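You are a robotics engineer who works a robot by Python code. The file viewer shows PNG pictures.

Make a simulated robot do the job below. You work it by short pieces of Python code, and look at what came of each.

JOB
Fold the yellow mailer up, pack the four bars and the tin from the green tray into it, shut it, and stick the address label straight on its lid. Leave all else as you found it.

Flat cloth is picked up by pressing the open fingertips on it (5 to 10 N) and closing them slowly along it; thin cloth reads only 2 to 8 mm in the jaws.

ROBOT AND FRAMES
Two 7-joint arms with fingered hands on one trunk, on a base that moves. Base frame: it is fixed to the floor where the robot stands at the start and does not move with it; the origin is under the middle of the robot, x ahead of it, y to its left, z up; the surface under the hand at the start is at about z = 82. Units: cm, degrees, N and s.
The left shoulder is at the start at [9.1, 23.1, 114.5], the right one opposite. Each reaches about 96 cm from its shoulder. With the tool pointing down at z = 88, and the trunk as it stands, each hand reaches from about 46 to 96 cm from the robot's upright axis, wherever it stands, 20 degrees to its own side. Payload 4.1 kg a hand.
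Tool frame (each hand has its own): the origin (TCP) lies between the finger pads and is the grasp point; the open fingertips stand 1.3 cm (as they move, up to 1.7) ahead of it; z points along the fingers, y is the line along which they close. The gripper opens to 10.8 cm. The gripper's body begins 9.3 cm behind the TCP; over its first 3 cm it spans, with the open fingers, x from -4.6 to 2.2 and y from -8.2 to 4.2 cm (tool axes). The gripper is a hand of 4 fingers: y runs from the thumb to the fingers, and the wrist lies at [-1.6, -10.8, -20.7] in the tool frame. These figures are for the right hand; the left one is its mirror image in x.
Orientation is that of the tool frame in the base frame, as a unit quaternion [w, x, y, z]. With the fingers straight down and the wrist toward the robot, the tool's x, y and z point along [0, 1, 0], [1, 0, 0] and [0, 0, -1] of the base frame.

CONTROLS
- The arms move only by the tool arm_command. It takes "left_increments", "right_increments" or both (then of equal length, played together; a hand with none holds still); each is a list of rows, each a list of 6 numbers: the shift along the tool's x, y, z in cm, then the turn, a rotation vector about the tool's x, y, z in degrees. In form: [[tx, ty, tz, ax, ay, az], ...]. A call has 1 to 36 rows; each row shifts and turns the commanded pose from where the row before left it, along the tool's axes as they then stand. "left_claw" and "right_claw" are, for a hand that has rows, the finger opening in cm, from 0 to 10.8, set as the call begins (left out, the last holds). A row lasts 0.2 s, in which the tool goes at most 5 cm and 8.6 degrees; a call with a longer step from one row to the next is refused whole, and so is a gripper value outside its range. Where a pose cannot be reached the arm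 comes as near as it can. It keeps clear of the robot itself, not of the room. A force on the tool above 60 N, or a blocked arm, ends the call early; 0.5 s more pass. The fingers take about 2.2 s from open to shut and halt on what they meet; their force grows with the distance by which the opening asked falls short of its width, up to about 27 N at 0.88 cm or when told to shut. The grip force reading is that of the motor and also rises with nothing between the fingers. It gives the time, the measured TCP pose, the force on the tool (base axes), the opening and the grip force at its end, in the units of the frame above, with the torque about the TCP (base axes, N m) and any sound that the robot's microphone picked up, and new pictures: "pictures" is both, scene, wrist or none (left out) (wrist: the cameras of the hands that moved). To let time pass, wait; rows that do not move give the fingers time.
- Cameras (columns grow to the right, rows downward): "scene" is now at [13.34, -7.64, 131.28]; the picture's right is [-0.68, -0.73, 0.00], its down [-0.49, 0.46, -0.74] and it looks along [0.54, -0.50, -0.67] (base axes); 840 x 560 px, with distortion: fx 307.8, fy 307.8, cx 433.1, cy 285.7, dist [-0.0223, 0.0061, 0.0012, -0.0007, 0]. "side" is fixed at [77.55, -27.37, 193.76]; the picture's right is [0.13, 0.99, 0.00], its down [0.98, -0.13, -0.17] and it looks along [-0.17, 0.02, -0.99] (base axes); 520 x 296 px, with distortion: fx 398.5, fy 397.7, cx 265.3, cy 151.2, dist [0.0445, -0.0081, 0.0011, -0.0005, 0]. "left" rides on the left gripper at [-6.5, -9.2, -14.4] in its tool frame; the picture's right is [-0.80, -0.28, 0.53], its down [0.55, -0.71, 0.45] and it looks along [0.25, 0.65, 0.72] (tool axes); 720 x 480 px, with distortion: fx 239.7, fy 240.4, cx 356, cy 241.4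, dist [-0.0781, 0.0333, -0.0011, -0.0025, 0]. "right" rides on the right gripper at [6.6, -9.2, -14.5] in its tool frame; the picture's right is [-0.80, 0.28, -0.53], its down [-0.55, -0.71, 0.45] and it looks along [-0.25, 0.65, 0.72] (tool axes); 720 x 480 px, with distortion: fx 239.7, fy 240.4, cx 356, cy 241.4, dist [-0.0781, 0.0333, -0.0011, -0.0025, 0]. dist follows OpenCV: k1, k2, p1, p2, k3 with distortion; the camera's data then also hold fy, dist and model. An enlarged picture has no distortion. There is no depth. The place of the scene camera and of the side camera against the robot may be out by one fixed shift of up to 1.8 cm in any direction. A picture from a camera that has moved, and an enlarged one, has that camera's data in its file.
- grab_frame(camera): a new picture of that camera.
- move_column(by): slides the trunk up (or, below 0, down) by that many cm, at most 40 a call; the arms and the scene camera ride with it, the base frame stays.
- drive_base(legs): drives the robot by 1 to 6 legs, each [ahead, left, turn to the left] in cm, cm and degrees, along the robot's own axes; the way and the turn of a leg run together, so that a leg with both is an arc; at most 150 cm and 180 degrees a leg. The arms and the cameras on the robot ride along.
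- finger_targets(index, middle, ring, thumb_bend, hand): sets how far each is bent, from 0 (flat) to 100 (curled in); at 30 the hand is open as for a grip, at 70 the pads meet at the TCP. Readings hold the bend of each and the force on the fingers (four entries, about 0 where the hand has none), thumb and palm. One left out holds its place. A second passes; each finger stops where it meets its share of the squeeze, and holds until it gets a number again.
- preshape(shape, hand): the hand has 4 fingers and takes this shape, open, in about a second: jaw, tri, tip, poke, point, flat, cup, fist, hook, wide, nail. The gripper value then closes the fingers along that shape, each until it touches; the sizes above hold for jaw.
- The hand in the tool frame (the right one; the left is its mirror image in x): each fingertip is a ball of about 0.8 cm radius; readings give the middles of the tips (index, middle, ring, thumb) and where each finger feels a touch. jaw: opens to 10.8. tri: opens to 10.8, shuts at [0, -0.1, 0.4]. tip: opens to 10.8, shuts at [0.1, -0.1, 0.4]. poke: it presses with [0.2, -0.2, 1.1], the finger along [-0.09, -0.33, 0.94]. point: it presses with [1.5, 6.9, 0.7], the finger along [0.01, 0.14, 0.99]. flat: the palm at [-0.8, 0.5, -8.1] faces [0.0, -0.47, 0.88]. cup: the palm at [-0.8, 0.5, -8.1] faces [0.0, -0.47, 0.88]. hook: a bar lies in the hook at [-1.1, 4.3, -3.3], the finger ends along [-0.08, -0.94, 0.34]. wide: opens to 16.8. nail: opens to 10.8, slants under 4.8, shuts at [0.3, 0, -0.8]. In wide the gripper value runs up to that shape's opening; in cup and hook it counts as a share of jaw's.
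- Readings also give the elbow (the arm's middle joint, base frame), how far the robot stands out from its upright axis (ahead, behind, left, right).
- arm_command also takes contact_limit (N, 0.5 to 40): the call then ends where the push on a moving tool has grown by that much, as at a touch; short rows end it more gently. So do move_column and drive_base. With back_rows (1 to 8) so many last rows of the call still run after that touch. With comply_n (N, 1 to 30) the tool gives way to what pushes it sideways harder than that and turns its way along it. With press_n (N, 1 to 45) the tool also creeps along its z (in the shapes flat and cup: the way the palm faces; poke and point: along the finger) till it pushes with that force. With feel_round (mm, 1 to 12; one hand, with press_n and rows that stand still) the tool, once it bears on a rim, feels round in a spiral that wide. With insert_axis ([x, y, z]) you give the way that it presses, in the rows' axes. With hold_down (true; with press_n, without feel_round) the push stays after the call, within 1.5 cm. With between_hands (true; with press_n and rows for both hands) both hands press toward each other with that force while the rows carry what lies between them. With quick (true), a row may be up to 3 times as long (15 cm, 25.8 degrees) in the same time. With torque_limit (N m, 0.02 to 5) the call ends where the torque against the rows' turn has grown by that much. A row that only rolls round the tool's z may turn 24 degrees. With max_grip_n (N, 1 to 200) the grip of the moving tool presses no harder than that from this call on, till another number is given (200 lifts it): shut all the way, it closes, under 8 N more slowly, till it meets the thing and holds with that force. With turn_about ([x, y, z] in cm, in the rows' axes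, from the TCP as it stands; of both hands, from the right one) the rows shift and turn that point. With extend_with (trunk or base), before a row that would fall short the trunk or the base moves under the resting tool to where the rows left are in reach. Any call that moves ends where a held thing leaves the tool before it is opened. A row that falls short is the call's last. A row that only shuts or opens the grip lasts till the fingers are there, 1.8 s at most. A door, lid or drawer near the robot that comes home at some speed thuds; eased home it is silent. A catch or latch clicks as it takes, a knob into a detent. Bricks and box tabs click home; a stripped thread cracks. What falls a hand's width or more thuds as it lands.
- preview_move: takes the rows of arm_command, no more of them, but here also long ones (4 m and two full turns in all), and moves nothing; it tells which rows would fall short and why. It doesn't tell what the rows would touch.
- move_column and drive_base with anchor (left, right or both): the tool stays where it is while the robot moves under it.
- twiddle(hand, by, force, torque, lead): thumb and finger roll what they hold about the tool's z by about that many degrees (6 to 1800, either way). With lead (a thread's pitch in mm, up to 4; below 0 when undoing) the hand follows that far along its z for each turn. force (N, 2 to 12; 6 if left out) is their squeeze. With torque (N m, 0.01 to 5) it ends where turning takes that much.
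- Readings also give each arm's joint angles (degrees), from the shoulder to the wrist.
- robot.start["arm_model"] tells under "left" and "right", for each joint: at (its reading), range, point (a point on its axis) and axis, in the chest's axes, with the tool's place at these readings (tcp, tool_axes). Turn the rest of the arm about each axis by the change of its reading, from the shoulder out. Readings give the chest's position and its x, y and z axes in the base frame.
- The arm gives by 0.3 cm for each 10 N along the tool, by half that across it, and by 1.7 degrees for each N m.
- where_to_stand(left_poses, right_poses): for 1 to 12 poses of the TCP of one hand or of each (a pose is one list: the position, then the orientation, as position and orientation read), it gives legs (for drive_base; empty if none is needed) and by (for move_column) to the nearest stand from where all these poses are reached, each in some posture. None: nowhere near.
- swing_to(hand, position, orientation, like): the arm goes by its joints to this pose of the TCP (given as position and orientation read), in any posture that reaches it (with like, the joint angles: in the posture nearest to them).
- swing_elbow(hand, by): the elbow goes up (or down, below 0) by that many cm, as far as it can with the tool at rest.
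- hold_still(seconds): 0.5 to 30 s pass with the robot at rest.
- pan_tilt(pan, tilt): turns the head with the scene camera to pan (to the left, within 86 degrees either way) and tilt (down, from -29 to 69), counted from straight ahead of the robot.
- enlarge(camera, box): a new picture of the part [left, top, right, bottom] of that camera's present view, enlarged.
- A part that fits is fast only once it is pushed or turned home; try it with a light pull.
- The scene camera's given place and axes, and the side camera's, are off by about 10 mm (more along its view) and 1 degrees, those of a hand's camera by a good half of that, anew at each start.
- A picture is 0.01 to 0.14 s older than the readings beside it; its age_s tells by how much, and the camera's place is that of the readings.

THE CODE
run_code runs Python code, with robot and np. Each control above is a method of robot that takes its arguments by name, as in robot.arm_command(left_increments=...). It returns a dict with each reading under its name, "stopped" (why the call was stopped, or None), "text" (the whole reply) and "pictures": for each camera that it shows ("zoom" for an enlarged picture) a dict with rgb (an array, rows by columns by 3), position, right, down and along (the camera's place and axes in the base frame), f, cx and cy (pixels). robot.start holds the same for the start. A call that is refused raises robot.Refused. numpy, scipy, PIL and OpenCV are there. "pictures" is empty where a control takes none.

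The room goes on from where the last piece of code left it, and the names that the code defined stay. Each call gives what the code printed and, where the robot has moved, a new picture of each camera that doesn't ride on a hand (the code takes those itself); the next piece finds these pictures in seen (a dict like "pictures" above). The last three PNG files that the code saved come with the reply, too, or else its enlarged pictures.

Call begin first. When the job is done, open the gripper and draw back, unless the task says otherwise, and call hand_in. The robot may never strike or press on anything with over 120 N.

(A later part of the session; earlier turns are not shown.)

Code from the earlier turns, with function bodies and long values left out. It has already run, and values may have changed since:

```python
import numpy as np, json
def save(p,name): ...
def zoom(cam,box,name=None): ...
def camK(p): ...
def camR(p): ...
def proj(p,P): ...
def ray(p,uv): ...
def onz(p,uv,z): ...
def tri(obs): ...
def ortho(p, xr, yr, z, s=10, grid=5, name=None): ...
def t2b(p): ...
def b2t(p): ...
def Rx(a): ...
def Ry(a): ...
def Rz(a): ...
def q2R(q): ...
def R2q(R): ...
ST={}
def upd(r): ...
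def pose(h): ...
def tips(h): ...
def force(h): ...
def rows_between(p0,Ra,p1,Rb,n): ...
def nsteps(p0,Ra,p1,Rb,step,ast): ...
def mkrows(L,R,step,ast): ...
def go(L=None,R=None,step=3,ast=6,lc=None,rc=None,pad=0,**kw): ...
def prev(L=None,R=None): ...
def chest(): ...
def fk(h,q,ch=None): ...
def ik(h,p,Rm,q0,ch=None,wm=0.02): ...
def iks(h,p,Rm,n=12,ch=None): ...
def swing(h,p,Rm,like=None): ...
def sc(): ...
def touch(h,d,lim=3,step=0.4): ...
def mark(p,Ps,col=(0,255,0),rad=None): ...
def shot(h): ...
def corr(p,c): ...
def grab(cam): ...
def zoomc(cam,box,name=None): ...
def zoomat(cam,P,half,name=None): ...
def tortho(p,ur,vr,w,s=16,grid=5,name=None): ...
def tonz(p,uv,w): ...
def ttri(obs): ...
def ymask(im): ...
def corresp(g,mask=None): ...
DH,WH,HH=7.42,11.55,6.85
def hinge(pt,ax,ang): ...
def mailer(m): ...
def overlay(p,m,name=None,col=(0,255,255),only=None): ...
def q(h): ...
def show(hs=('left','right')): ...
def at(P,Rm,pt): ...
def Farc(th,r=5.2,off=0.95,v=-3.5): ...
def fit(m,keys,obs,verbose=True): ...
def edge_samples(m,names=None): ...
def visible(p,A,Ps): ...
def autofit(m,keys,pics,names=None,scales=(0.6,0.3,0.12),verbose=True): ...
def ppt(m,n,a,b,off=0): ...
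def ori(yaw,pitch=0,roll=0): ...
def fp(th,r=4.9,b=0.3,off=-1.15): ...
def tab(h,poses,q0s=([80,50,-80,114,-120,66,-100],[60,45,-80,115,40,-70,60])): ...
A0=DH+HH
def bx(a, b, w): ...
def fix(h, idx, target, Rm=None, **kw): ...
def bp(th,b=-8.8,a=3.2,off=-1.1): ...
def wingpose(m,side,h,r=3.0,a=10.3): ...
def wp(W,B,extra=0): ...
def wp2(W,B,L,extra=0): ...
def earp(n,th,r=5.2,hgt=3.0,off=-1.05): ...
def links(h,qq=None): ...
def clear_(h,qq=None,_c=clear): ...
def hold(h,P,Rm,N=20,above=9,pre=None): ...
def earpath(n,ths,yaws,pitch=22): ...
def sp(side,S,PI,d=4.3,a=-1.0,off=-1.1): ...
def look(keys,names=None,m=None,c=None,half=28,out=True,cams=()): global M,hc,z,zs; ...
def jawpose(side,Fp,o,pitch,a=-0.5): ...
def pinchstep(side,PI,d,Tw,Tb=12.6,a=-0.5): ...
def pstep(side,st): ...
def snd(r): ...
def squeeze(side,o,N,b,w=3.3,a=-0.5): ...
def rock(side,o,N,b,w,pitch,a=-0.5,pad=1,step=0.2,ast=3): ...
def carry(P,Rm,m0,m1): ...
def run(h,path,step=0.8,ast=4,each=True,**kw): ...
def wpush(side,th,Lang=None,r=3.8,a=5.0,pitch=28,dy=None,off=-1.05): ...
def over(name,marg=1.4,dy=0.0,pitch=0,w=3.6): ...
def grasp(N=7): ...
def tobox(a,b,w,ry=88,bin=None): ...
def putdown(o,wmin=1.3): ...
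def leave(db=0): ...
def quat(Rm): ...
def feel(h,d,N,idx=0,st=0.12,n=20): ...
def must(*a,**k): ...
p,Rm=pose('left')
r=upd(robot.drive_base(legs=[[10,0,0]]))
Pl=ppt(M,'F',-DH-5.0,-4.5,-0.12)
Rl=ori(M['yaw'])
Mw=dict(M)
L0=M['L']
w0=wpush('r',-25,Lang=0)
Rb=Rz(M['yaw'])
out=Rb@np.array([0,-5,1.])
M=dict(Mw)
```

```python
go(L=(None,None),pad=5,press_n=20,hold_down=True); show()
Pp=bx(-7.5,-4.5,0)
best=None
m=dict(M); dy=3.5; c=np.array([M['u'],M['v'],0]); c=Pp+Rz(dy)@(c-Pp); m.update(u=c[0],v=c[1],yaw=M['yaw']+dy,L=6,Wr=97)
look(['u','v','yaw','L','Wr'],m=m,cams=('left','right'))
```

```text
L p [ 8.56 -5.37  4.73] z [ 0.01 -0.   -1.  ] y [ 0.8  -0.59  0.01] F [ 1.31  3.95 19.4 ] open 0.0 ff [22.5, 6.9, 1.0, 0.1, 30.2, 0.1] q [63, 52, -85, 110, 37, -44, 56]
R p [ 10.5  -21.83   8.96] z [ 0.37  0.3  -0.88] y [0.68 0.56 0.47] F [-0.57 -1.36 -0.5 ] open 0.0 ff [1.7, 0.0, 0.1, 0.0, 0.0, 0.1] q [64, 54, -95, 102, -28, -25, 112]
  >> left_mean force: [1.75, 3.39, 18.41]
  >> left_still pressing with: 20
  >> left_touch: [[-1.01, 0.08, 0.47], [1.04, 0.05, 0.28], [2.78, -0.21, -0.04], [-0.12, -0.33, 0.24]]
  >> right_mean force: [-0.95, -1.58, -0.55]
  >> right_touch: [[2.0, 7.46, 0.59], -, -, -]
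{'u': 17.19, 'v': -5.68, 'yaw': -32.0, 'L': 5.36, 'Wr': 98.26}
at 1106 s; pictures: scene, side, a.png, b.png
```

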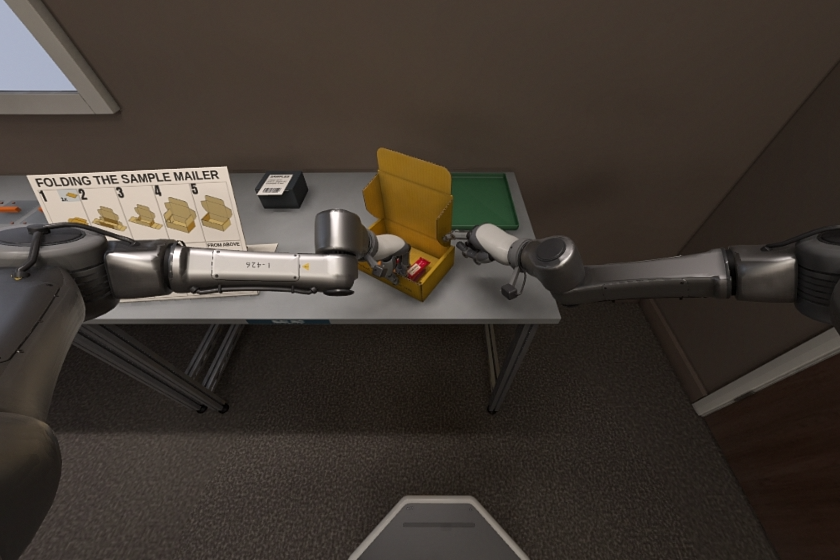

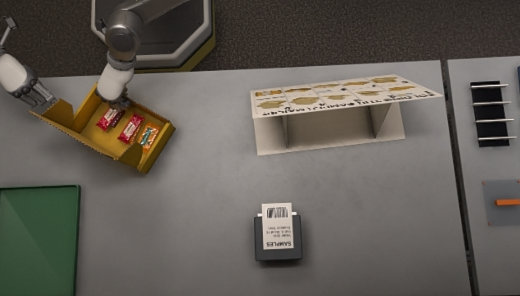

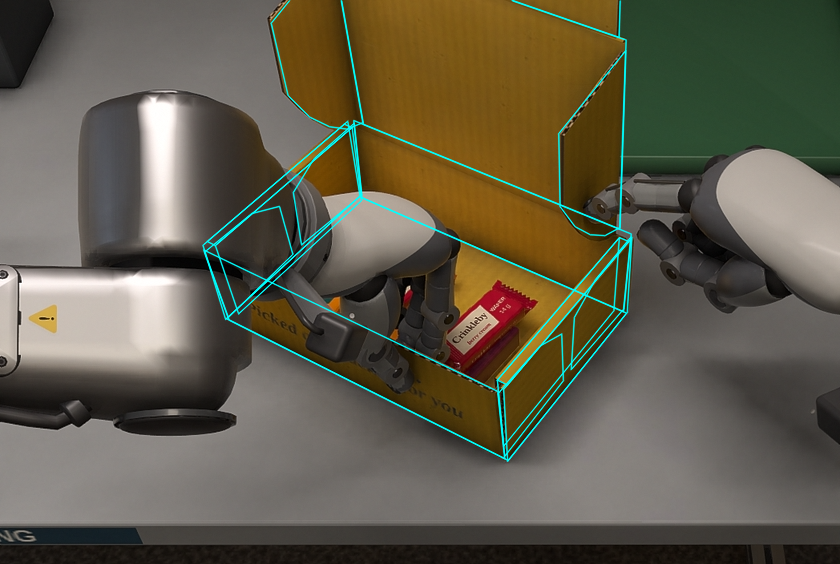

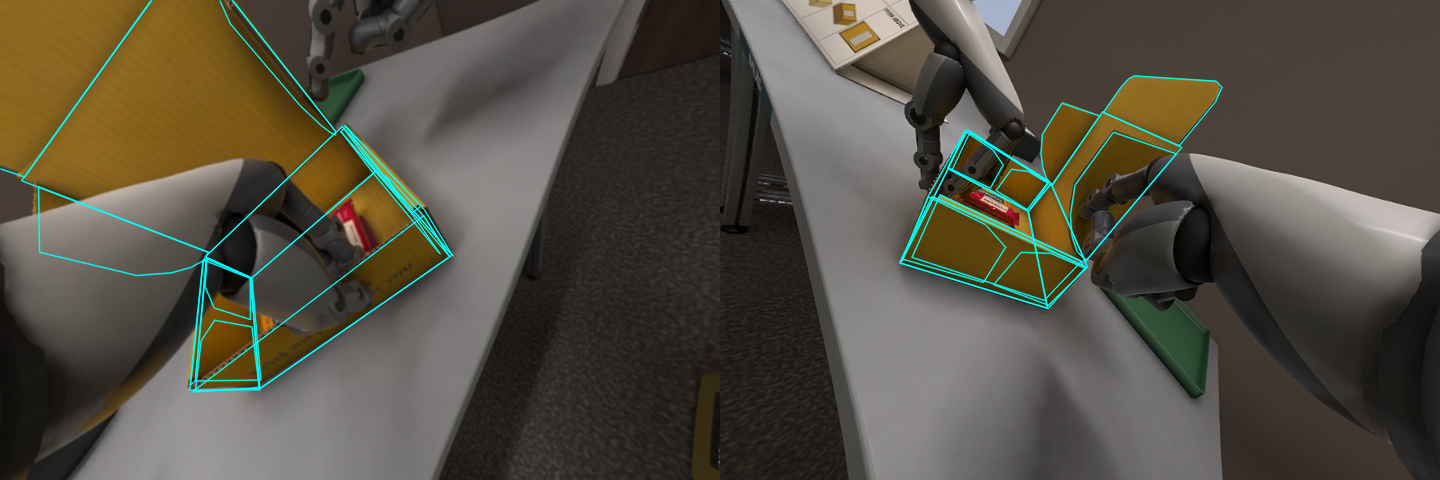

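```python
Mw=dict(M); L0=M['L']
must('right',[wpush('r',t,Lang=l-L0,r=3.9) for t,l in ((108,3),(116,1),(123,0))],step=0.4,ast=4)
look(['u','v','yaw','L','Wr'],m=dict(L=2,Wr=127),cams=('left','right'))
```

```text
[ 11.91 -21.84   9.04] F [-2.13 -1.82  0.  ] [2.9, 0.0, 0.0, 0.1, 0.0, 0.0] clear (11.4, 60.1)
  [ 12.2  -21.29   8.9 ] F [-3.11 -2.02 -0.1 ] [3.4, 0.0, 0.0, 0.0, 0.1, 0.1] clear (11.4, 59.3)
  [ 12.33 -20.92   9.26] F [-2.8  -2.19 -1.3 ] [3.5, 0.0, 0.0, 0.1, 0.0, 0.1] clear (11.8, 58.5)
{'u': 17.26, 'v': -5.69, 'yaw': -32.29, 'L': 2.9, 'Wr': 123.55}
at 1110 s; pictures: scene, side, a.png, b.png
```

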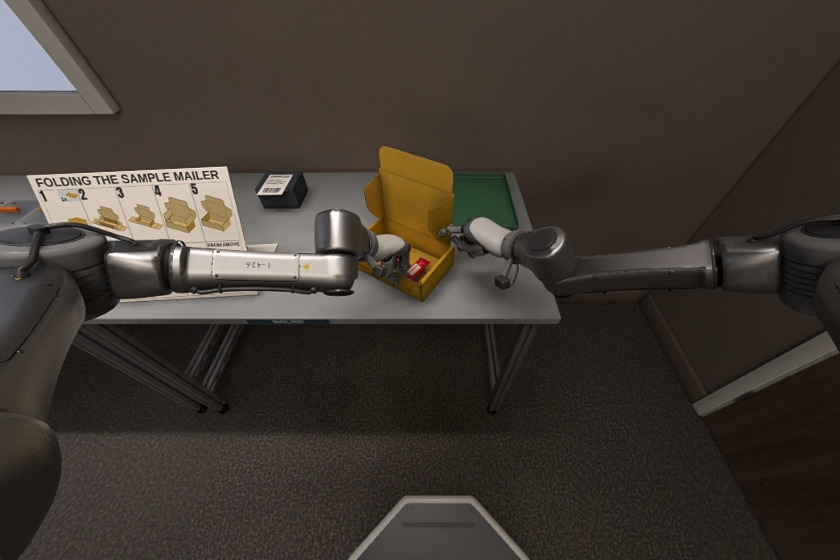

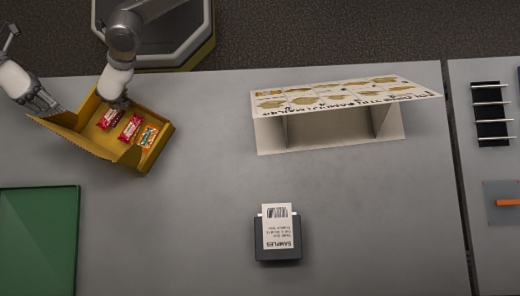

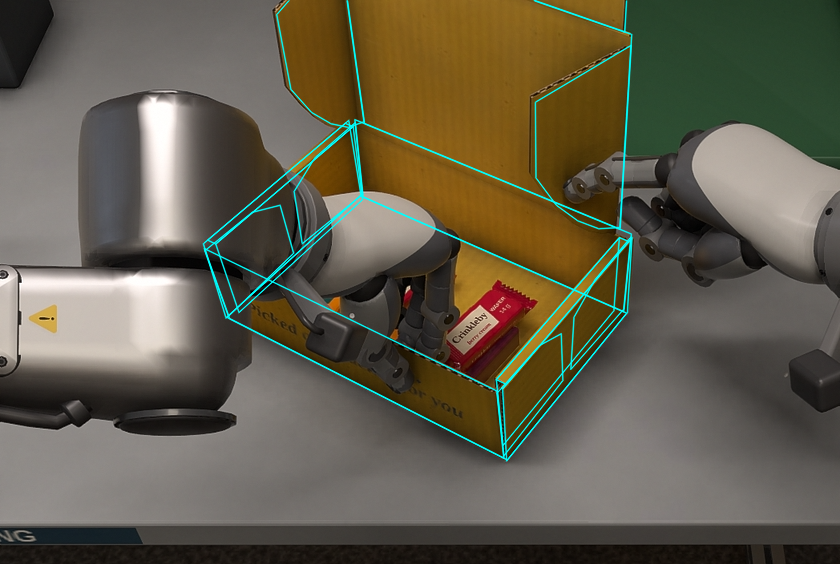

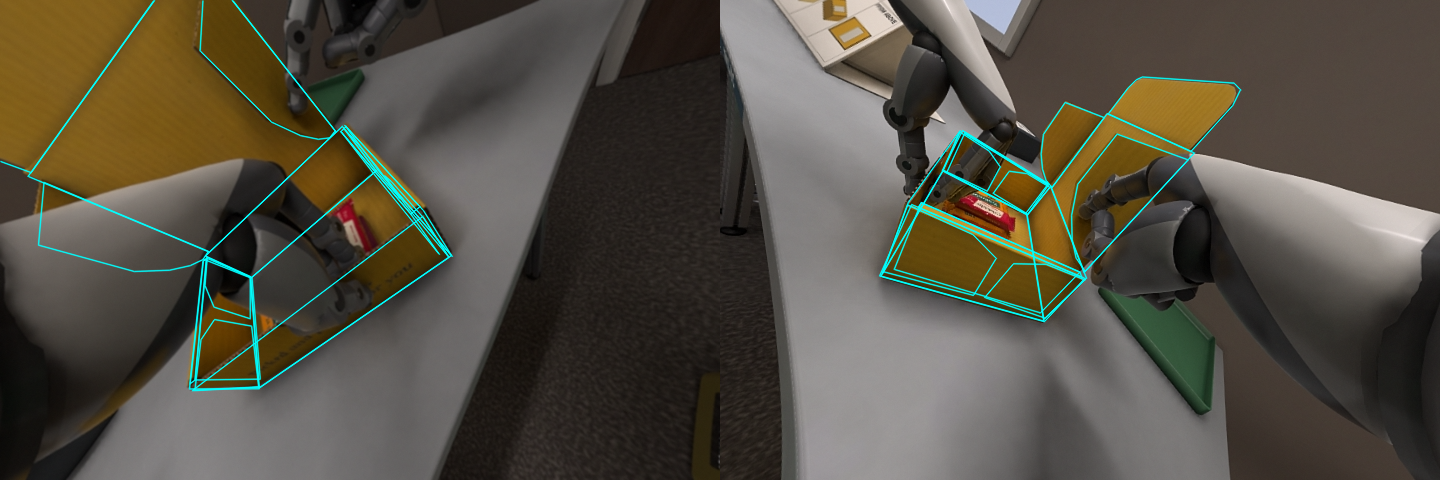

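```python
M=dict(Mw)
must('right',[wpush('r',131,Lang=-1.5-L0,r=3.9)],step=0.3,ast=4,pad=2)
look(['L','Wr'],m=dict(L=0,Wr=135),cams=('left','right'),names=['L','T','Wl','Wr'],out=False); M=dict(Mw)
must('right',[wpush('r',t,Lang=l-L0,r=r) for t,l,r in ((100,3,3.9),(75,4,4.2),(55,4,4.8))],step=0.8,ast=4)
upd(robot.hold_still(seconds=4))
look(['u','v','yaw','L','Wl','Wr'],m=dict(L=4,Wr=91),cams=('left','right'))
```

```text
[ 12.73 -20.38   9.08] F [-2.59 -2.27  0.1 ] [3.5, 0.0, 0.1, 0.0, 0.0, 0.0] clear (11.6, 57.6)
{'L': 1.35, 'Wr': 134.33}
  [ 12.03 -22.27   9.12] F [-0.29  0.88  0.7 ] [0.5, 0.1, 0.0, 0.1, 0.0, 0.0] clear (11.5, 60.7)
  [ 11.56 -24.14   8.69] F [0.58 0.26 0.4 ] [0.0, 0.0, 0.0, 0.0, 0.0, 0.0] clear (10.9, 63.4)
  [ 11.89 -25.94   8.94] F [ 1.23 -0.28  0.7 ] [0.1, 0.0, 0.0, 0.0, 0.0, 0.0] clear (11.1, 65.7)
{'u': 17.21, 'v': -5.79, 'yaw': -32.09, 'L': 4.46, 'Wl': 81.76, 'Wr': 89.05}
at 1119 s; pictures: scene, side, a.png, b.png
```

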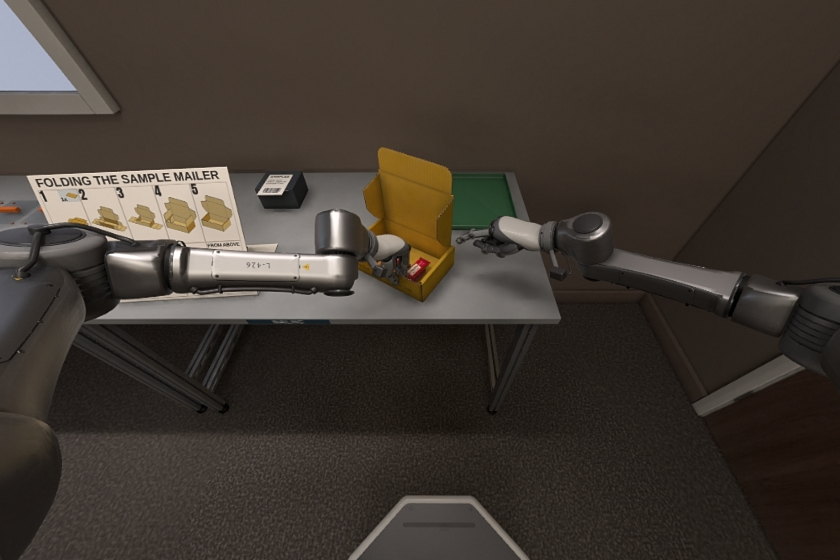

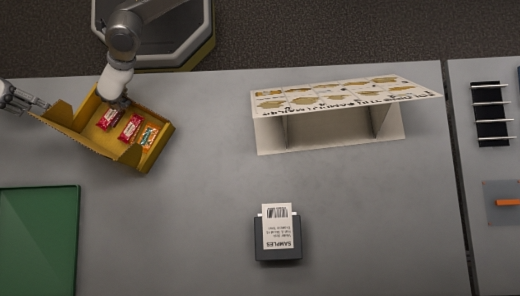

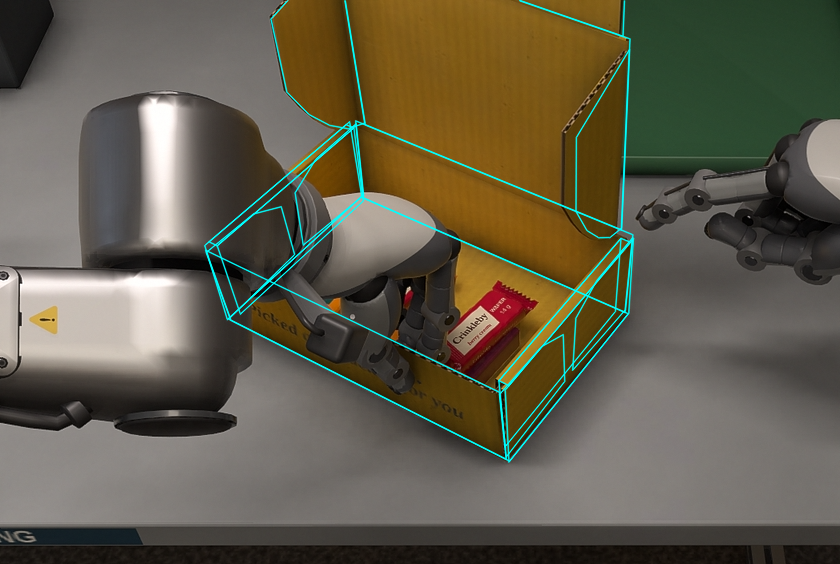

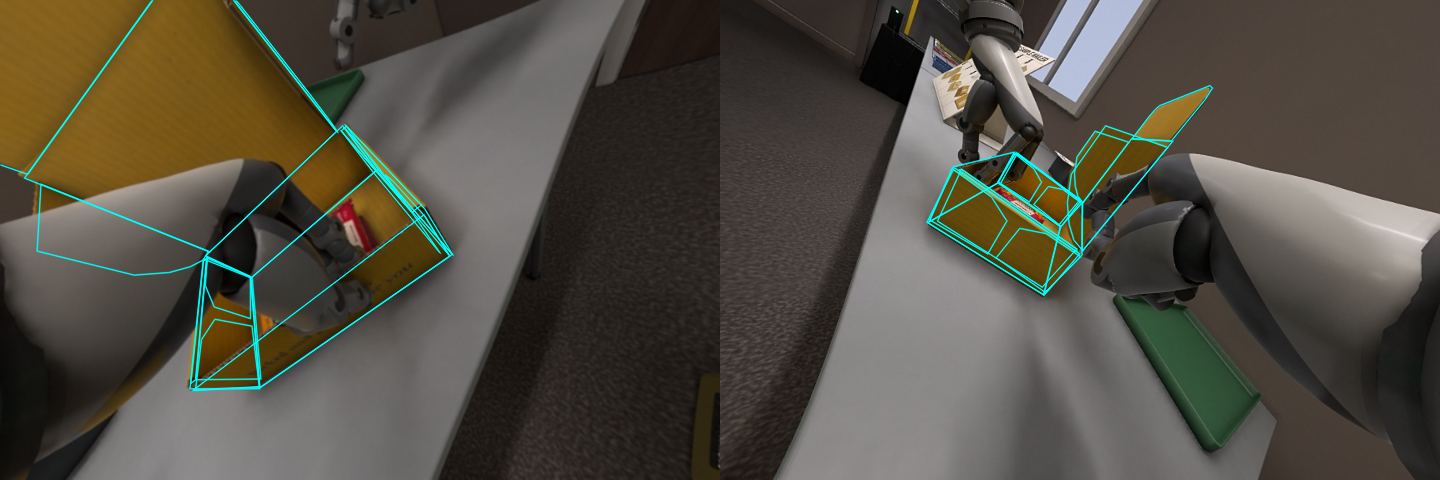

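```python
M.update(Wr=95)
p,Rm=pose('left'); go(L=(p+[0,0,0.45],None),step=0.2); go(L=(None,None),lc=3,pad=4)
p,Rm=pose('left'); Rb=Rz(M['yaw'])
must('left',[(p+[0,0,5],Rm),(bx(-7,4.5,16),Rm)],step=1.5)
p,Rm=pose('right'); go(R=(p+Rb@np.array([-8,-3,5]),ori(M['yaw']+90,10)),step=2)
upd(robot.preshape(shape='jaw',hand='right')); go(R=(None,None),rc=3.2,pad=6)
look(['u','v','yaw','L','Wl','Wr','T'],out=False)
Rr=ori(M['yaw']+90,0,-15); Pr=bx(-4.0,-11.25,4.9)
must('right',[(Pr+[0,0,6],Rr),(Pr,Rr)],step=1.5)
go(R=(None,None),rc=0,pad=6,max_grip_n=26); show('right')
def tpose(L,T,lead,r=4.0,b=4.5):
    m=dict(M,L=L,T=T); P=ppt(m,'T',A0+14.4+r,b,-0.12)
    return at(P,ori(M['yaw'],(M['B']-90)+L+T+lead),[0,-0.1,0.38])
TS=[(4,20,10),(2,40,12),(-5,60,8),(-13,80,0),(-18,95,-5),(-20,107,-10)]
w0=tpose(M['L'],0,0)
print(prev(L=[(bx(-3,4.5,31),ori(M['yaw'])),(w0[0]+[0,0,5.5],w0[1]),w0]+[tpose(*t) for t in TS]))
look([],cams=('right',))
```

```text
[ 8.3  -5.42  9.23] F [-0.34  0.37  0.8 ] [0.0, 0.0, 0.0, 0.0, 0.0, 0.0] clear (20.6, 27.0)
  [13.51  1.66 16.05] F [ 0.11 -0.09  0.2 ] [0.1, 0.1, 0.0, 0.0, 0.0, 0.1] clear (27.3, 22.6)
{'u': 17.28, 'v': -6.07, 'yaw': -34.12, 'L': 6.13, 'Wl': 82.21, 'Wr': 97.37, 'T': -4.34}
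  [  7.57 -13.19  10.79] F [ 0.   0.  -0.2] [0.0, 0.0, 0.0, 0.0, 0.0, 0.1] clear (22.0, 47.0)
  [  7.79 -13.11   4.81] F [0.29 0.13 0.3 ] [0.0, 0.1, 0.1, 0.0, 0.0, 0.0] clear (16.1, 45.9)
R p [  7.82 -13.15   4.8 ] z [ 0.22 -0.15 -0.97] y [ 0.56  0.83 -0.  ] F [-0.48  0.76 -0.3 ] open 0.42 ff [14.4, 4.6, 3.8, 0.0, 22.8, 0.0] q [107, 22, -143, 97, -7, -22, 127]
  >> left_mean force: [-0.09, -0.11, -0.04]
  >> right_mean force: [0.07, 0.02, 0.25]
  >> right_touch: [[0.71, 0.35, 0.44], [-1.05, 0.34, 0.28], [-2.8, 0.21, 0.03], [-0.03, -0.67, 0.32]]
every row is in reach
left fingertips at the last pose, as now bent (base frame): [[57.0, -66.3, 105.2], [58.2, -65.0, 105.2], [59.0, -63.3, 105.3], [56.5, -64.7, 100.8]]
at 1141 s; pictures: scene, side, a.png, b.png
```

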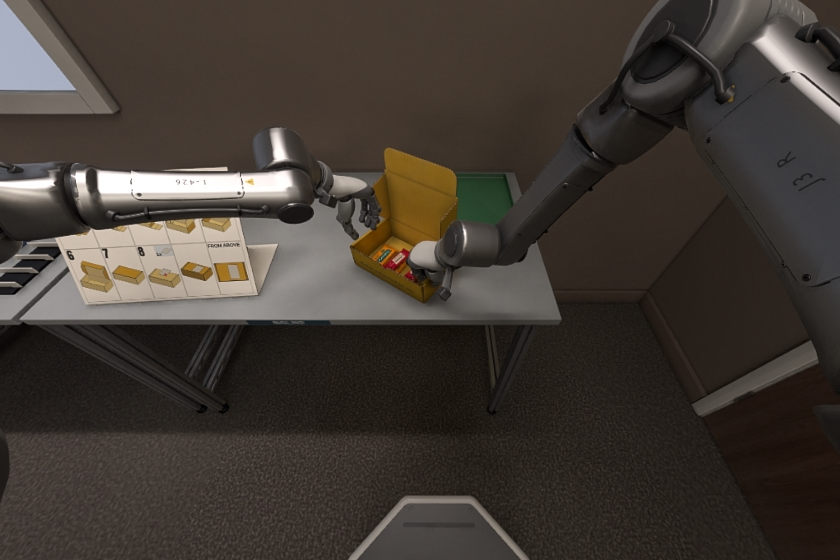

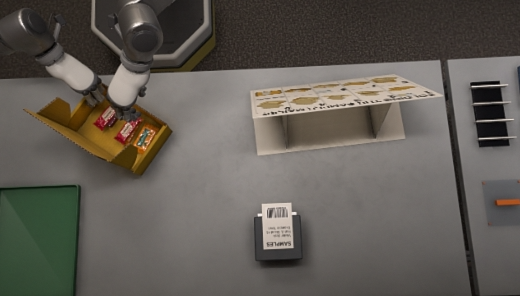

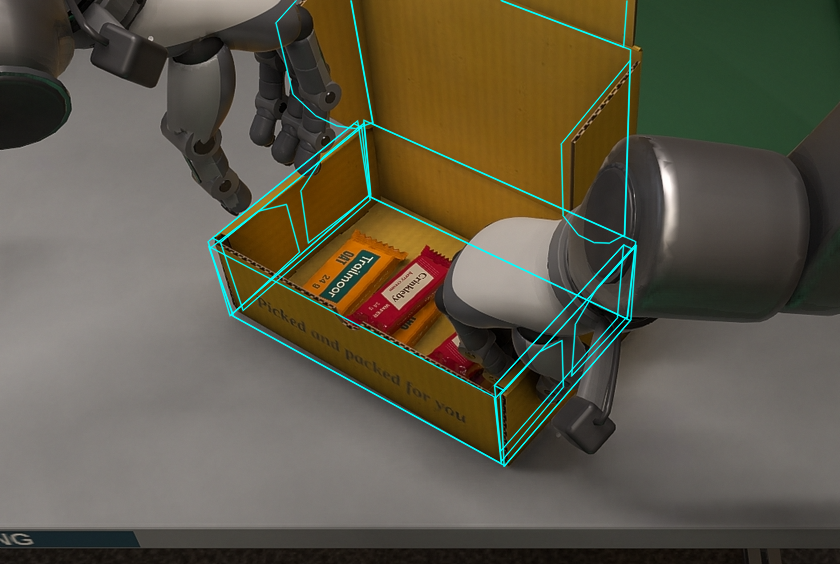

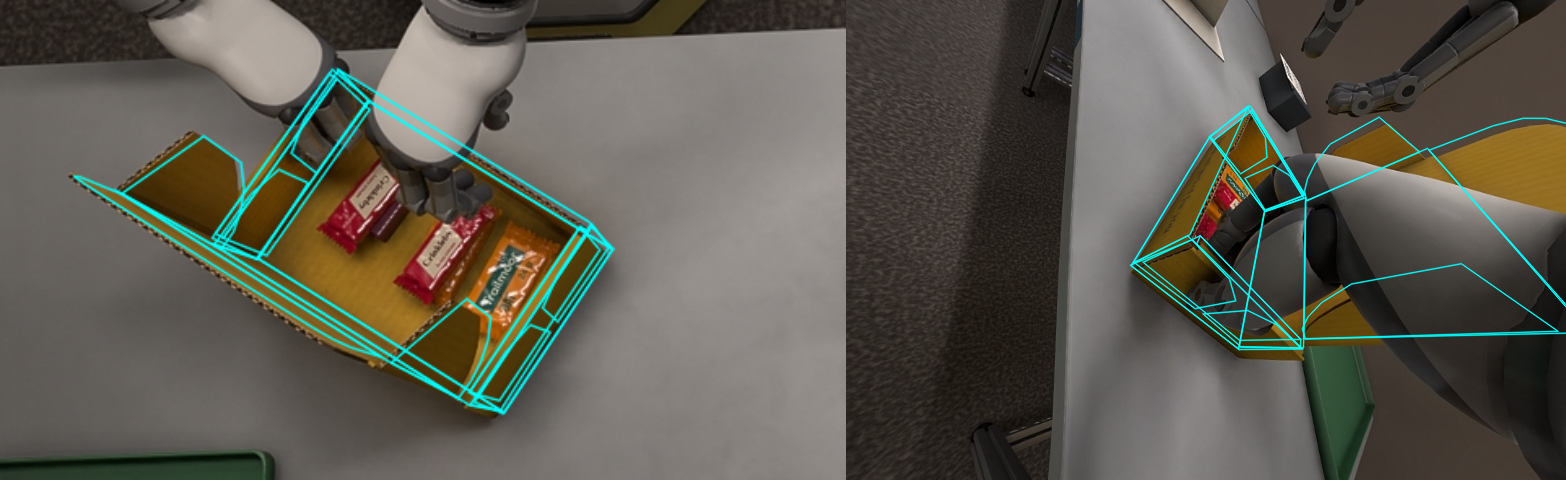

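```python
r=upd(robot.move_column(by=10,anchor='both')); print(r['stopped']); show()
must('left',[(bx(-5,4.5,24),ori(M['yaw'])),(bx(-3,4.5,31),ori(M['yaw'])),(bx(5,4.5,31),ori(M['yaw']))],step=2.5); show('left')
look(['u','v','yaw','L','Wl','Wr'],m=dict(yaw=-36,v=-6.4,u=17.35,L=5,T=0,Wr=93),cams=('left',),c=bx(2,0,10),half=30)
```

```text
None
L p [13.57  1.73 15.79] z [ 0.01 -0.   -1.  ] y [ 0.8  -0.6   0.01] F [0.59 0.16 0.4 ] open 3.16 ff [0.0, 0.0, 0.1, 0.0, 0.0, 0.1] q [66, 57, -86, 103, 51, -35, 42]
R p [  7.77 -13.11   4.8 ] z [ 0.22 -0.15 -0.97] y [ 0.56  0.83 -0.  ] F [ 0.16  0.42 -0.1 ] open 0.42 ff [14.7, 4.5, 3.1, 0.1, 22.2, 0.0] q [93, 18, -142, 86, -10, -24, 124]
  >> right_touch: [[0.67, 0.26, 0.41], [-1.06, 0.15, 0.29], [-2.72, 0.13, 0.0], [0.01, -0.62, 0.3]]
  [15.74  0.45 24.08] F [-0.08 -1.21  0.8 ] [0.0, 0.1, 0.1, 0.0, 0.0, 0.1] clear (35.5, 25.5)
  [17.26 -0.66 31.03] F [-0.19 -1.12 -0.5 ] [0.0, 0.0, 0.1, 0.1, 0.0, 0.0] clear (42.5, 29.7)
  [23.94 -5.1  31.04] F [ 0.04 -0.4   0.2 ] [0.0, 0.1, 0.0, 0.0, 0.1, 0.0] clear (42.5, 31.8)
L p [23.94 -5.1  31.04] z [-0.  0. -1.] y [ 0.83 -0.56 -0.  ] F [ 0.04 -0.4   0.2 ] open 3.16 ff [0.0, 0.1, 0.0, 0.0, 0.1, 0.0] q [83, 46, -82, 85, 76, -47, 29]
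  >> right_touch: [[0.69, 0.35, 0.34], [-0.96, 0.17, 0.22], [-2.81, 0.1, -0.04], [-0.02, -0.72, 0.33]]
{'u': 17.63, 'v': -6.52, 'yaw': -37.36, 'L': 5.16, 'Wl': 84.76, 'Wr': 94.53}
at 1147 s; pictures: scene, side, a.png, b.png
```

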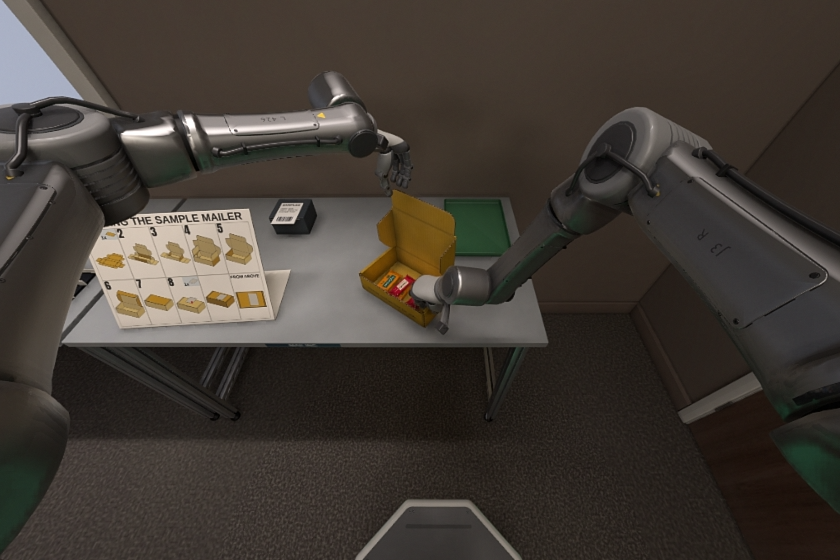

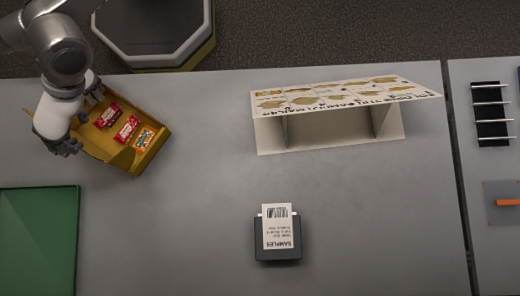

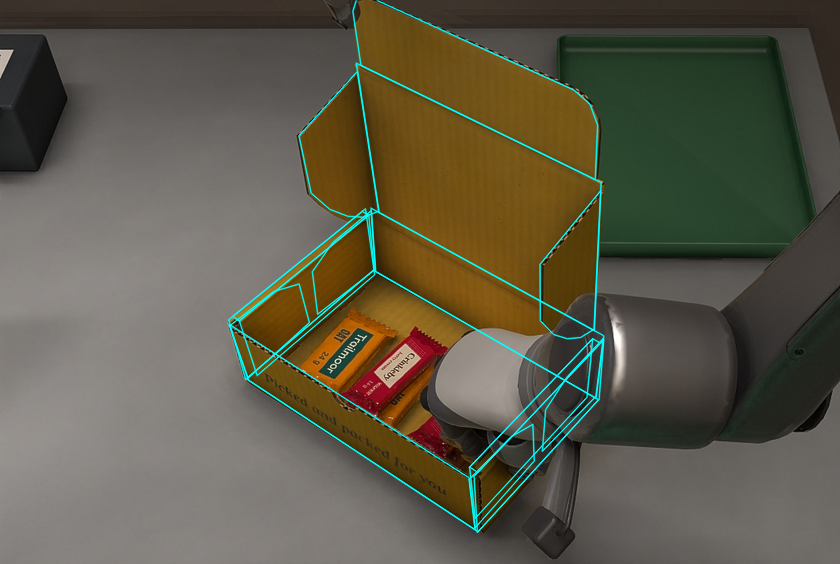

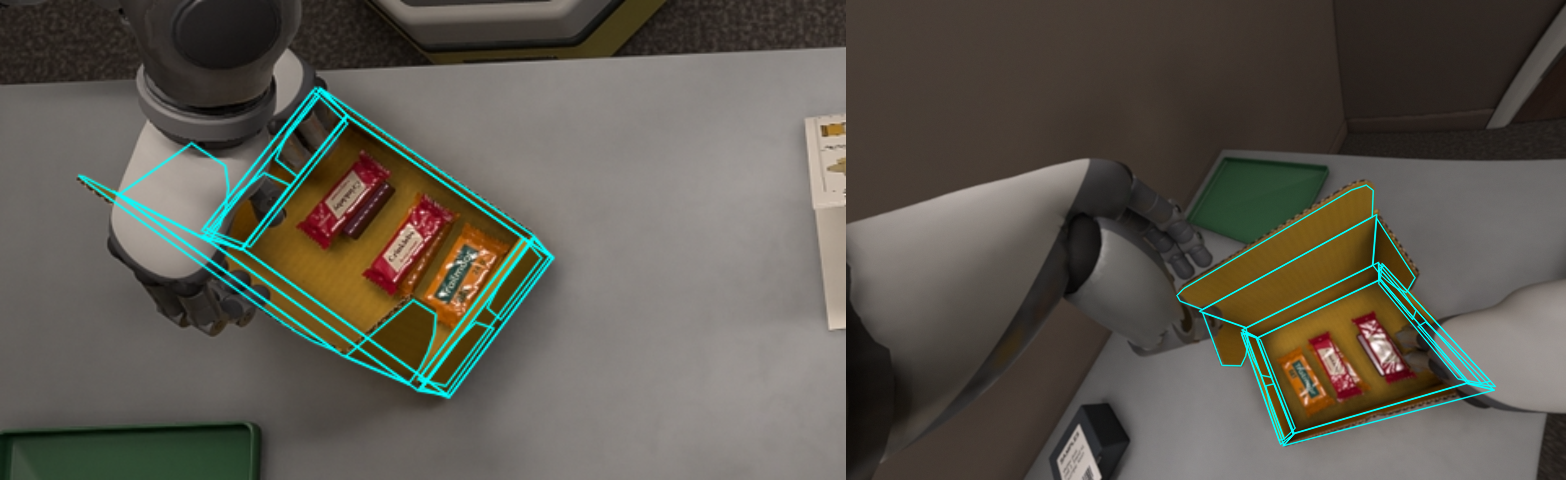

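```python
w0=tpose(M['L'],0,0)
must('left',[(w0[0]+[0,0,4],w0[1]),w0],step=1.2)
go(L=(None,None),lc=0,pad=6,max_grip_n=16); show('left')
Mw=dict(M)
for t in [(5,10,8)]+TS[:3]:
    must('left',[tpose(*t)],step=0.5,ast=3); print('   R',force('right'),'open',ST['left_opening'])
look(['u','v','yaw','L','T'],m=dict(L=-5,T=60),cams=('left',),c=bx(2,0,12),half=30); show()
```

```text
[26.36 -7.65 29.73] F [ 1.12 -0.19 -1.2 ] [0.0, 0.0, 0.0, 0.1, 0.0, 0.0] clear (41.1, 32.2)
  [26.62 -7.6  25.87] F [ 1.3   0.03 -0.1 ] [0.0, 0.0, 0.0, 0.1, 0.1, 0.0] clear (37.3, 30.4)
L p [26.44 -7.47 25.91] z [ 0.02 -0.02 -1.  ] y [ 0.79 -0.61  0.02] F [1.17 0.32 0.1 ] open 0.02 ff [8.1, 2.3, 4.6, 0.1, 15.0, 0.0] q [79, 39, -81, 75, 77, -42, 21]
  >> left_mean force: [0.11, 0.25, -0.05]
  >> left_touch: [[-0.81, -0.17, 0.4], [1.09, -0.2, 0.31], [2.81, -0.24, -0.01], [-0.14, -0.51, 0.25]]
  >> right_mean force: [0.25, 0.01, -0.01]
  >> right_touch: [[0.71, 0.28, 0.4], [-1.03, 0.19, 0.15], [-2.81, 0.07, -0.04], [0.02, -0.63, 0.19]]
  [25.77 -7.16 25.93] F [0.36 0.44 2.1 ] [8.5, 2.3, 5.8, 0.0, 17.0, 0.1] clear (33.1, 26.2)
   R [-0.38 -1.24  0.  ] open 0.02
  [25.4  -6.83 25.93] F [-0.04  0.4   6.7 ] [8.3, 2.7, 6.8, 0.1, 17.7, 0.0] clear (29.0, 23.9)
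   R [ 0.42 -1.16 -0.9 ] open 0.02
  [24.77 -6.47 25.17] F [-1.08  1.8  11.9 ] [9.1, 3.5, 7.1, 0.1, 14.9, 0.0] clear (20.8, 20.6)
   R [ 2.65 -0.34 -0.2 ] open 0.02
  [25.71 -7.07 23.73] F [-1.56 -0.46  7.5 ] [10.9, 3.3, 5.0, 0.1, 13.5, 0.2] clear (16.8, 19.7)
   R [ 2.11  0.01 -0.4 ] open 0.02
{'u': 17.52, 'v': -6.68, 'yaw': -37.86, 'L': -5.77, 'T': 62.95}
L p [25.71 -7.07 23.73] z [ 0.68 -0.52 -0.51] y [ 0.41 -0.31  0.86] F [-1.56 -0.46  7.5 ] open 0.02 ff [10.9, 3.3, 5.0, 0.1, 13.5, 0.2] q [34, 25, -36, 76, 12, 6, 28]
R p [  7.77 -13.13   4.83] z [ 0.22 -0.15 -0.96] y [ 0.56  0.83 -0.  ] F [ 2.11  0.01 -0.4 ] open 0.55 ff [14.8, 4.8, 2.8, 0.0, 20.8, 0.0] q [93, 18, -142, 86, -10, -24, 124]
  >> left_touch: [[-1.04, -0.08, 0.34], [0.93, -0.11, 0.31], [2.82, -0.07, -0.11], [-0.1, -0.38, 0.31]]
  >> right_touch: [[0.75, 0.27, 0.39], [-0.88, 0.23, 0.2], [-2.81, 0.07, 0.03], [0.0, -0.72, 0.21]]
at 1161 s; pictures: scene, side, a.png, b.png
```

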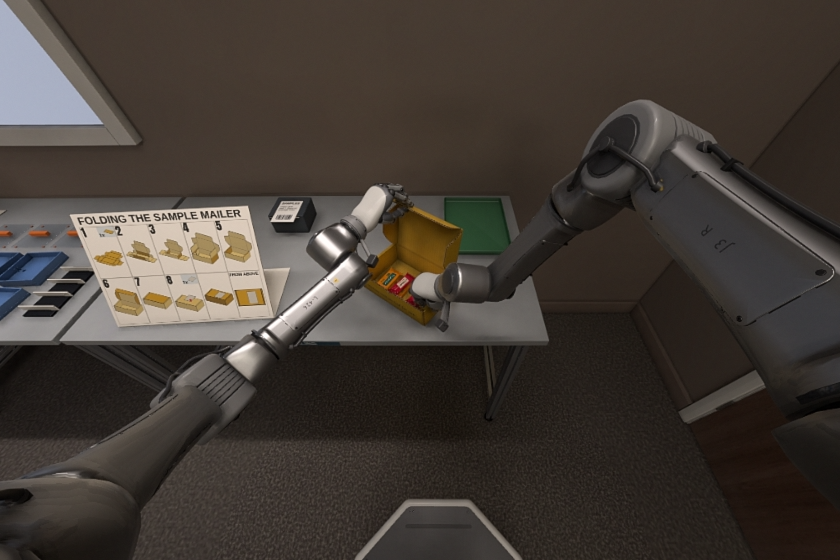

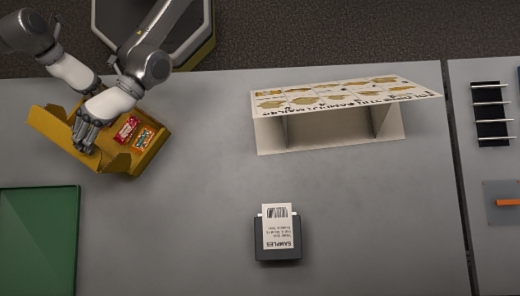

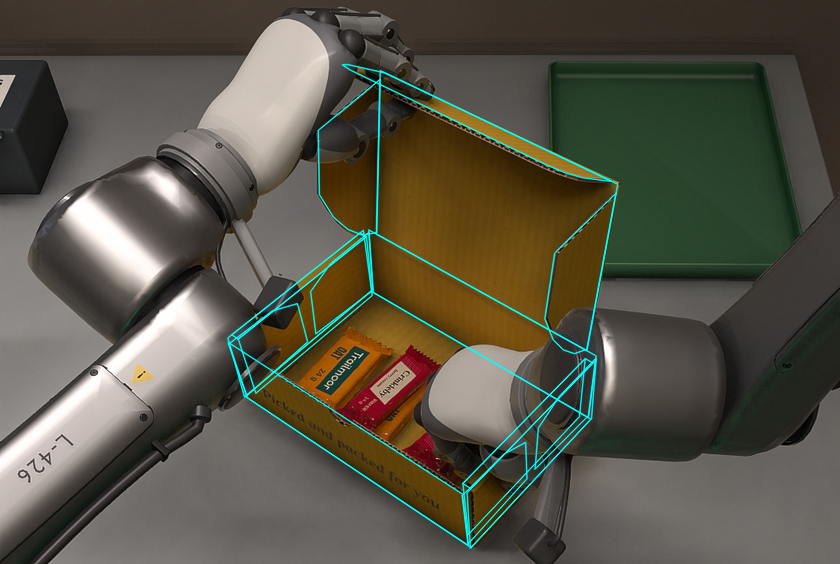

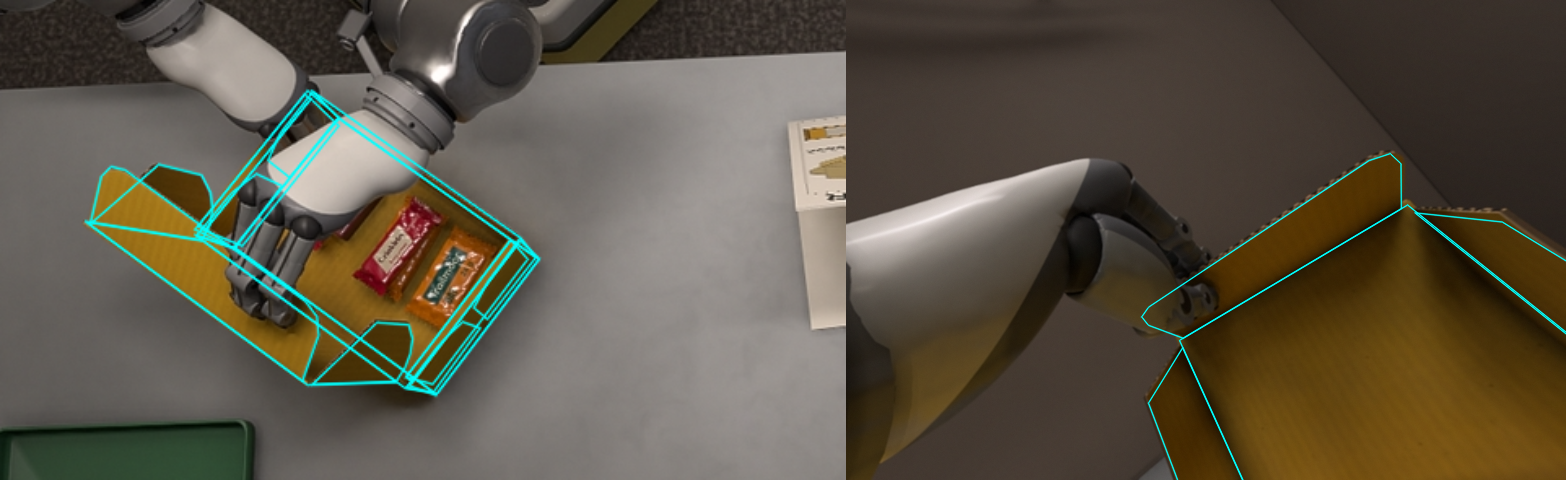

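```python
M=dict(Mw,u=17.52,v=-6.68,yaw=-37.86)
for t in [(-12,78,0),(-16,92,-5),(-18,102,-10)]:
    must('left',[tpose(*t)],step=0.5,ast=3); print('   R',force('right'),'open',ST['left_opening'])
look(['u','v','yaw','L','T'],m=dict(L=-18,T=104),cams=('left',),c=bx(2,0,12),half=30); show()
```

```text
[26.76 -7.85 23.3 ] F [0.07 1.31 6.7 ] [8.9, 3.6, 4.2, 0.0, 11.1, 0.0] clear (15.1, 19.3)
   R [ 1.06  0.41 -0.4 ] open 0.02
  [27.03 -8.27 22.09] F [1.11 3.02 5.9 ] [13.0, 3.3, 2.4, 0.1, 12.4, 0.0] clear (12.1, 19.1)
   R [-0.68 -0.27  1.3 ] open 0.02
  [27.45 -8.75 21.38] F [2.18 1.32 6.5 ] [14.0, 3.1, 1.3, 0.1, 12.1, 0.0] clear (10.6, 19.2)
   R [-0.42  1.16  0.8 ] open 0.02
{'u': 17.62, 'v': -6.99, 'yaw': -39.01, 'L': -17.42, 'T': 101.99}
L p [27.45 -8.75 21.38] z [ 0.75 -0.57 -0.34] y [ 0.27 -0.21  0.94] F [2.18 1.32 6.5 ] open 0.02 ff [14.0, 3.1, 1.3, 0.1, 12.1, 0.0] q [35, 16, -33, 59, 11, 27, 22]
R p [  7.74 -13.21   4.91] z [ 0.22 -0.15 -0.97] y [0.57 0.82 0.  ] F [-0.42  1.16  0.8 ] open 0.54 ff [14.9, 4.2, 2.3, 0.1, 21.7, 0.0] q [93, 18, -142, 86, -10, -25, 124]
  >> left_touch: [[-1.02, -0.11, 0.61], [1.04, -0.11, 0.5], [2.77, -0.2, -0.14], [-0.1, -0.56, 0.11]]
  >> right_touch: [[0.82, 0.29, 0.36], [-1.0, 0.19, 0.23], [-2.85, 0.02, -0.03], [0.01, -0.69, 0.32]]
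at 1164 s; pictures: scene, side, a.png, b.png
```

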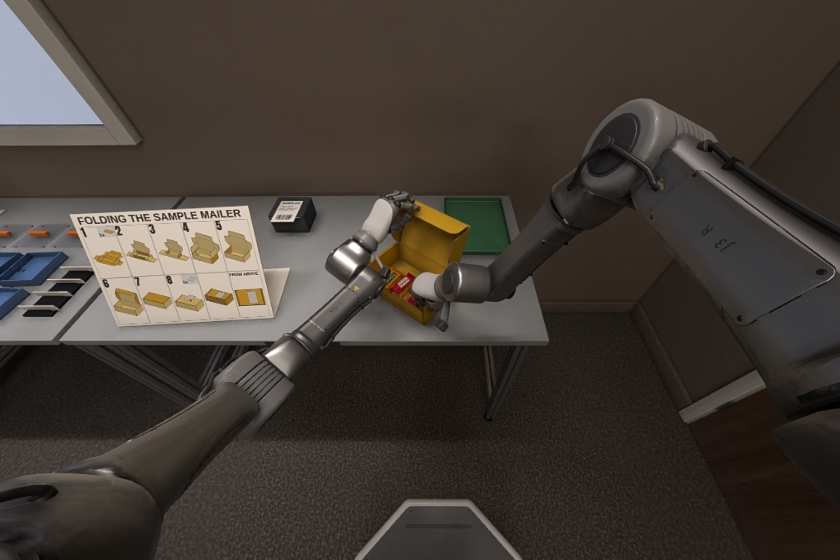

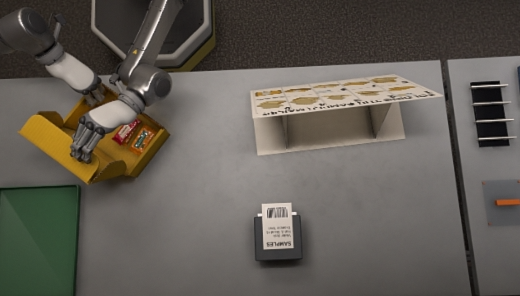

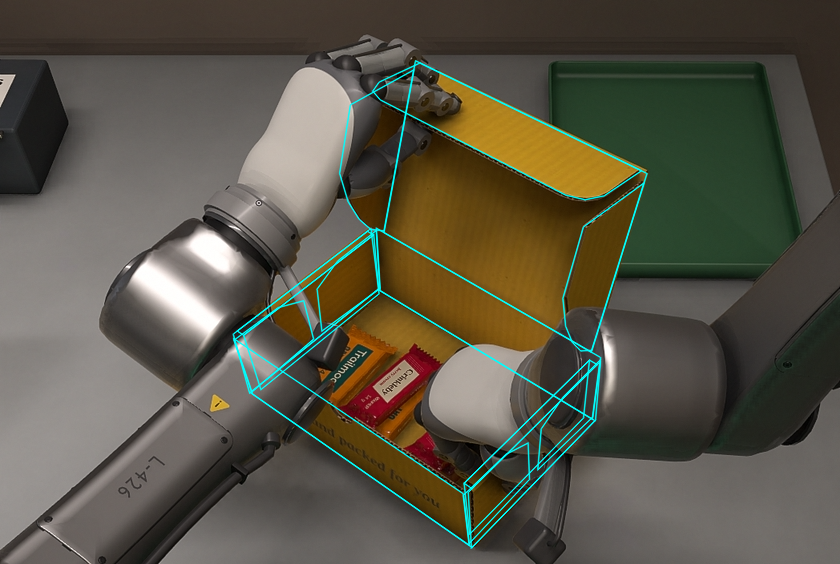

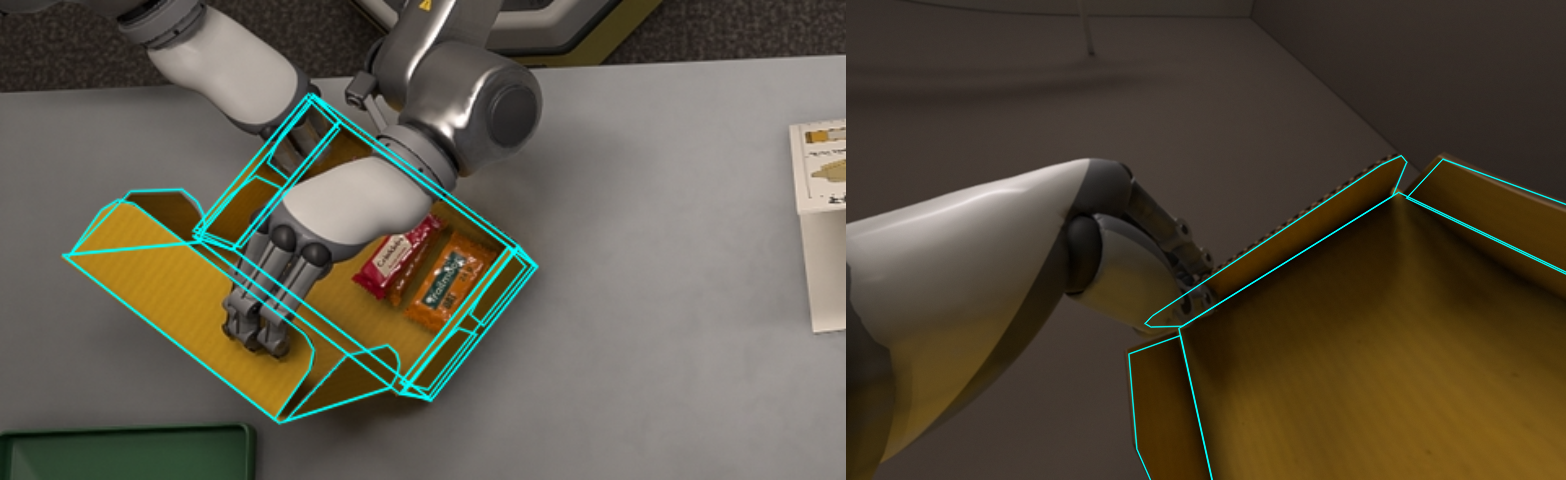

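```python
M=dict(Mw,u=17.55,v=-6.8,yaw=-38.3)
for t in [(-10,85,-8),(-1,70,-8)]:
    must('left',[tpose(*t)],step=0.6,ast=3)
go(L=(None,None),lc=3.5,pad=5)
p,Rm=pose('left'); must('left',[(p-4.5*Rm[:,2],Rm),(p-6*Rm[:,2]+[0,0,4],ori(M['yaw'],45))],step=1.5)
look(['u','v','yaw','L','T','Wl','Wr'],m=dict(L=1,T=68),cams=('left',),c=bx(2,0,12),half=30); show()
```

```text
[25.95 -7.7  22.5 ] F [0.83 0.79 3.6 ] [11.6, 2.8, 0.9, 0.0, 12.2, 0.0] clear (13.7, 19.0)
  [24.42 -6.62 23.28] F [1.07 1.31 0.9 ] [10.0, 3.2, 0.8, 0.0, 12.4, 0.1] clear (16.7, 19.5)
  [21.56 -4.36 25.79] F [ 0.44 -0.36 -1.  ] [0.0, 0.0, 0.1, 0.0, 0.0, 0.0] clear (18.8, 19.8)
  [20.49 -3.56 30.33] F [ 0.27 -0.68 -0.6 ] [0.1, 0.0, 0.0, 0.0, 0.0, 0.0] clear (27.6, 23.1)
{'u': 17.89, 'v': -7.22, 'yaw': -40.53, 'L': -1.58, 'T': 67.51, 'Wl': 85.84, 'Wr': 91.61}
L p [20.49 -3.56 30.33] z [ 0.55 -0.44 -0.71] y [ 0.55 -0.44  0.71] F [ 0.27 -0.68 -0.6 ] open 3.61 ff [0.1, 0.0, 0.0, 0.0, 0.0, 0.0] q [39, 46, -46, 100, 16, -15, 45]
R p [  7.69 -13.12   4.69] z [ 0.22 -0.15 -0.97] y [0.57 0.82 0.  ] F [ 0.84 -0.32  0.1 ] open 0.58 ff [15.3, 4.2, 1.9, 0.0, 21.7, 0.0] q [93, 18, -142, 86, -10, -25, 124]
  >> right_touch: [[0.83, 0.23, 0.4], [-0.92, 0.1, 0.14], [-2.57, 0.02, 0.0], [-0.01, -0.69, 0.16]]
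at 1172 s; pictures: scene, side, a.png, b.png
```

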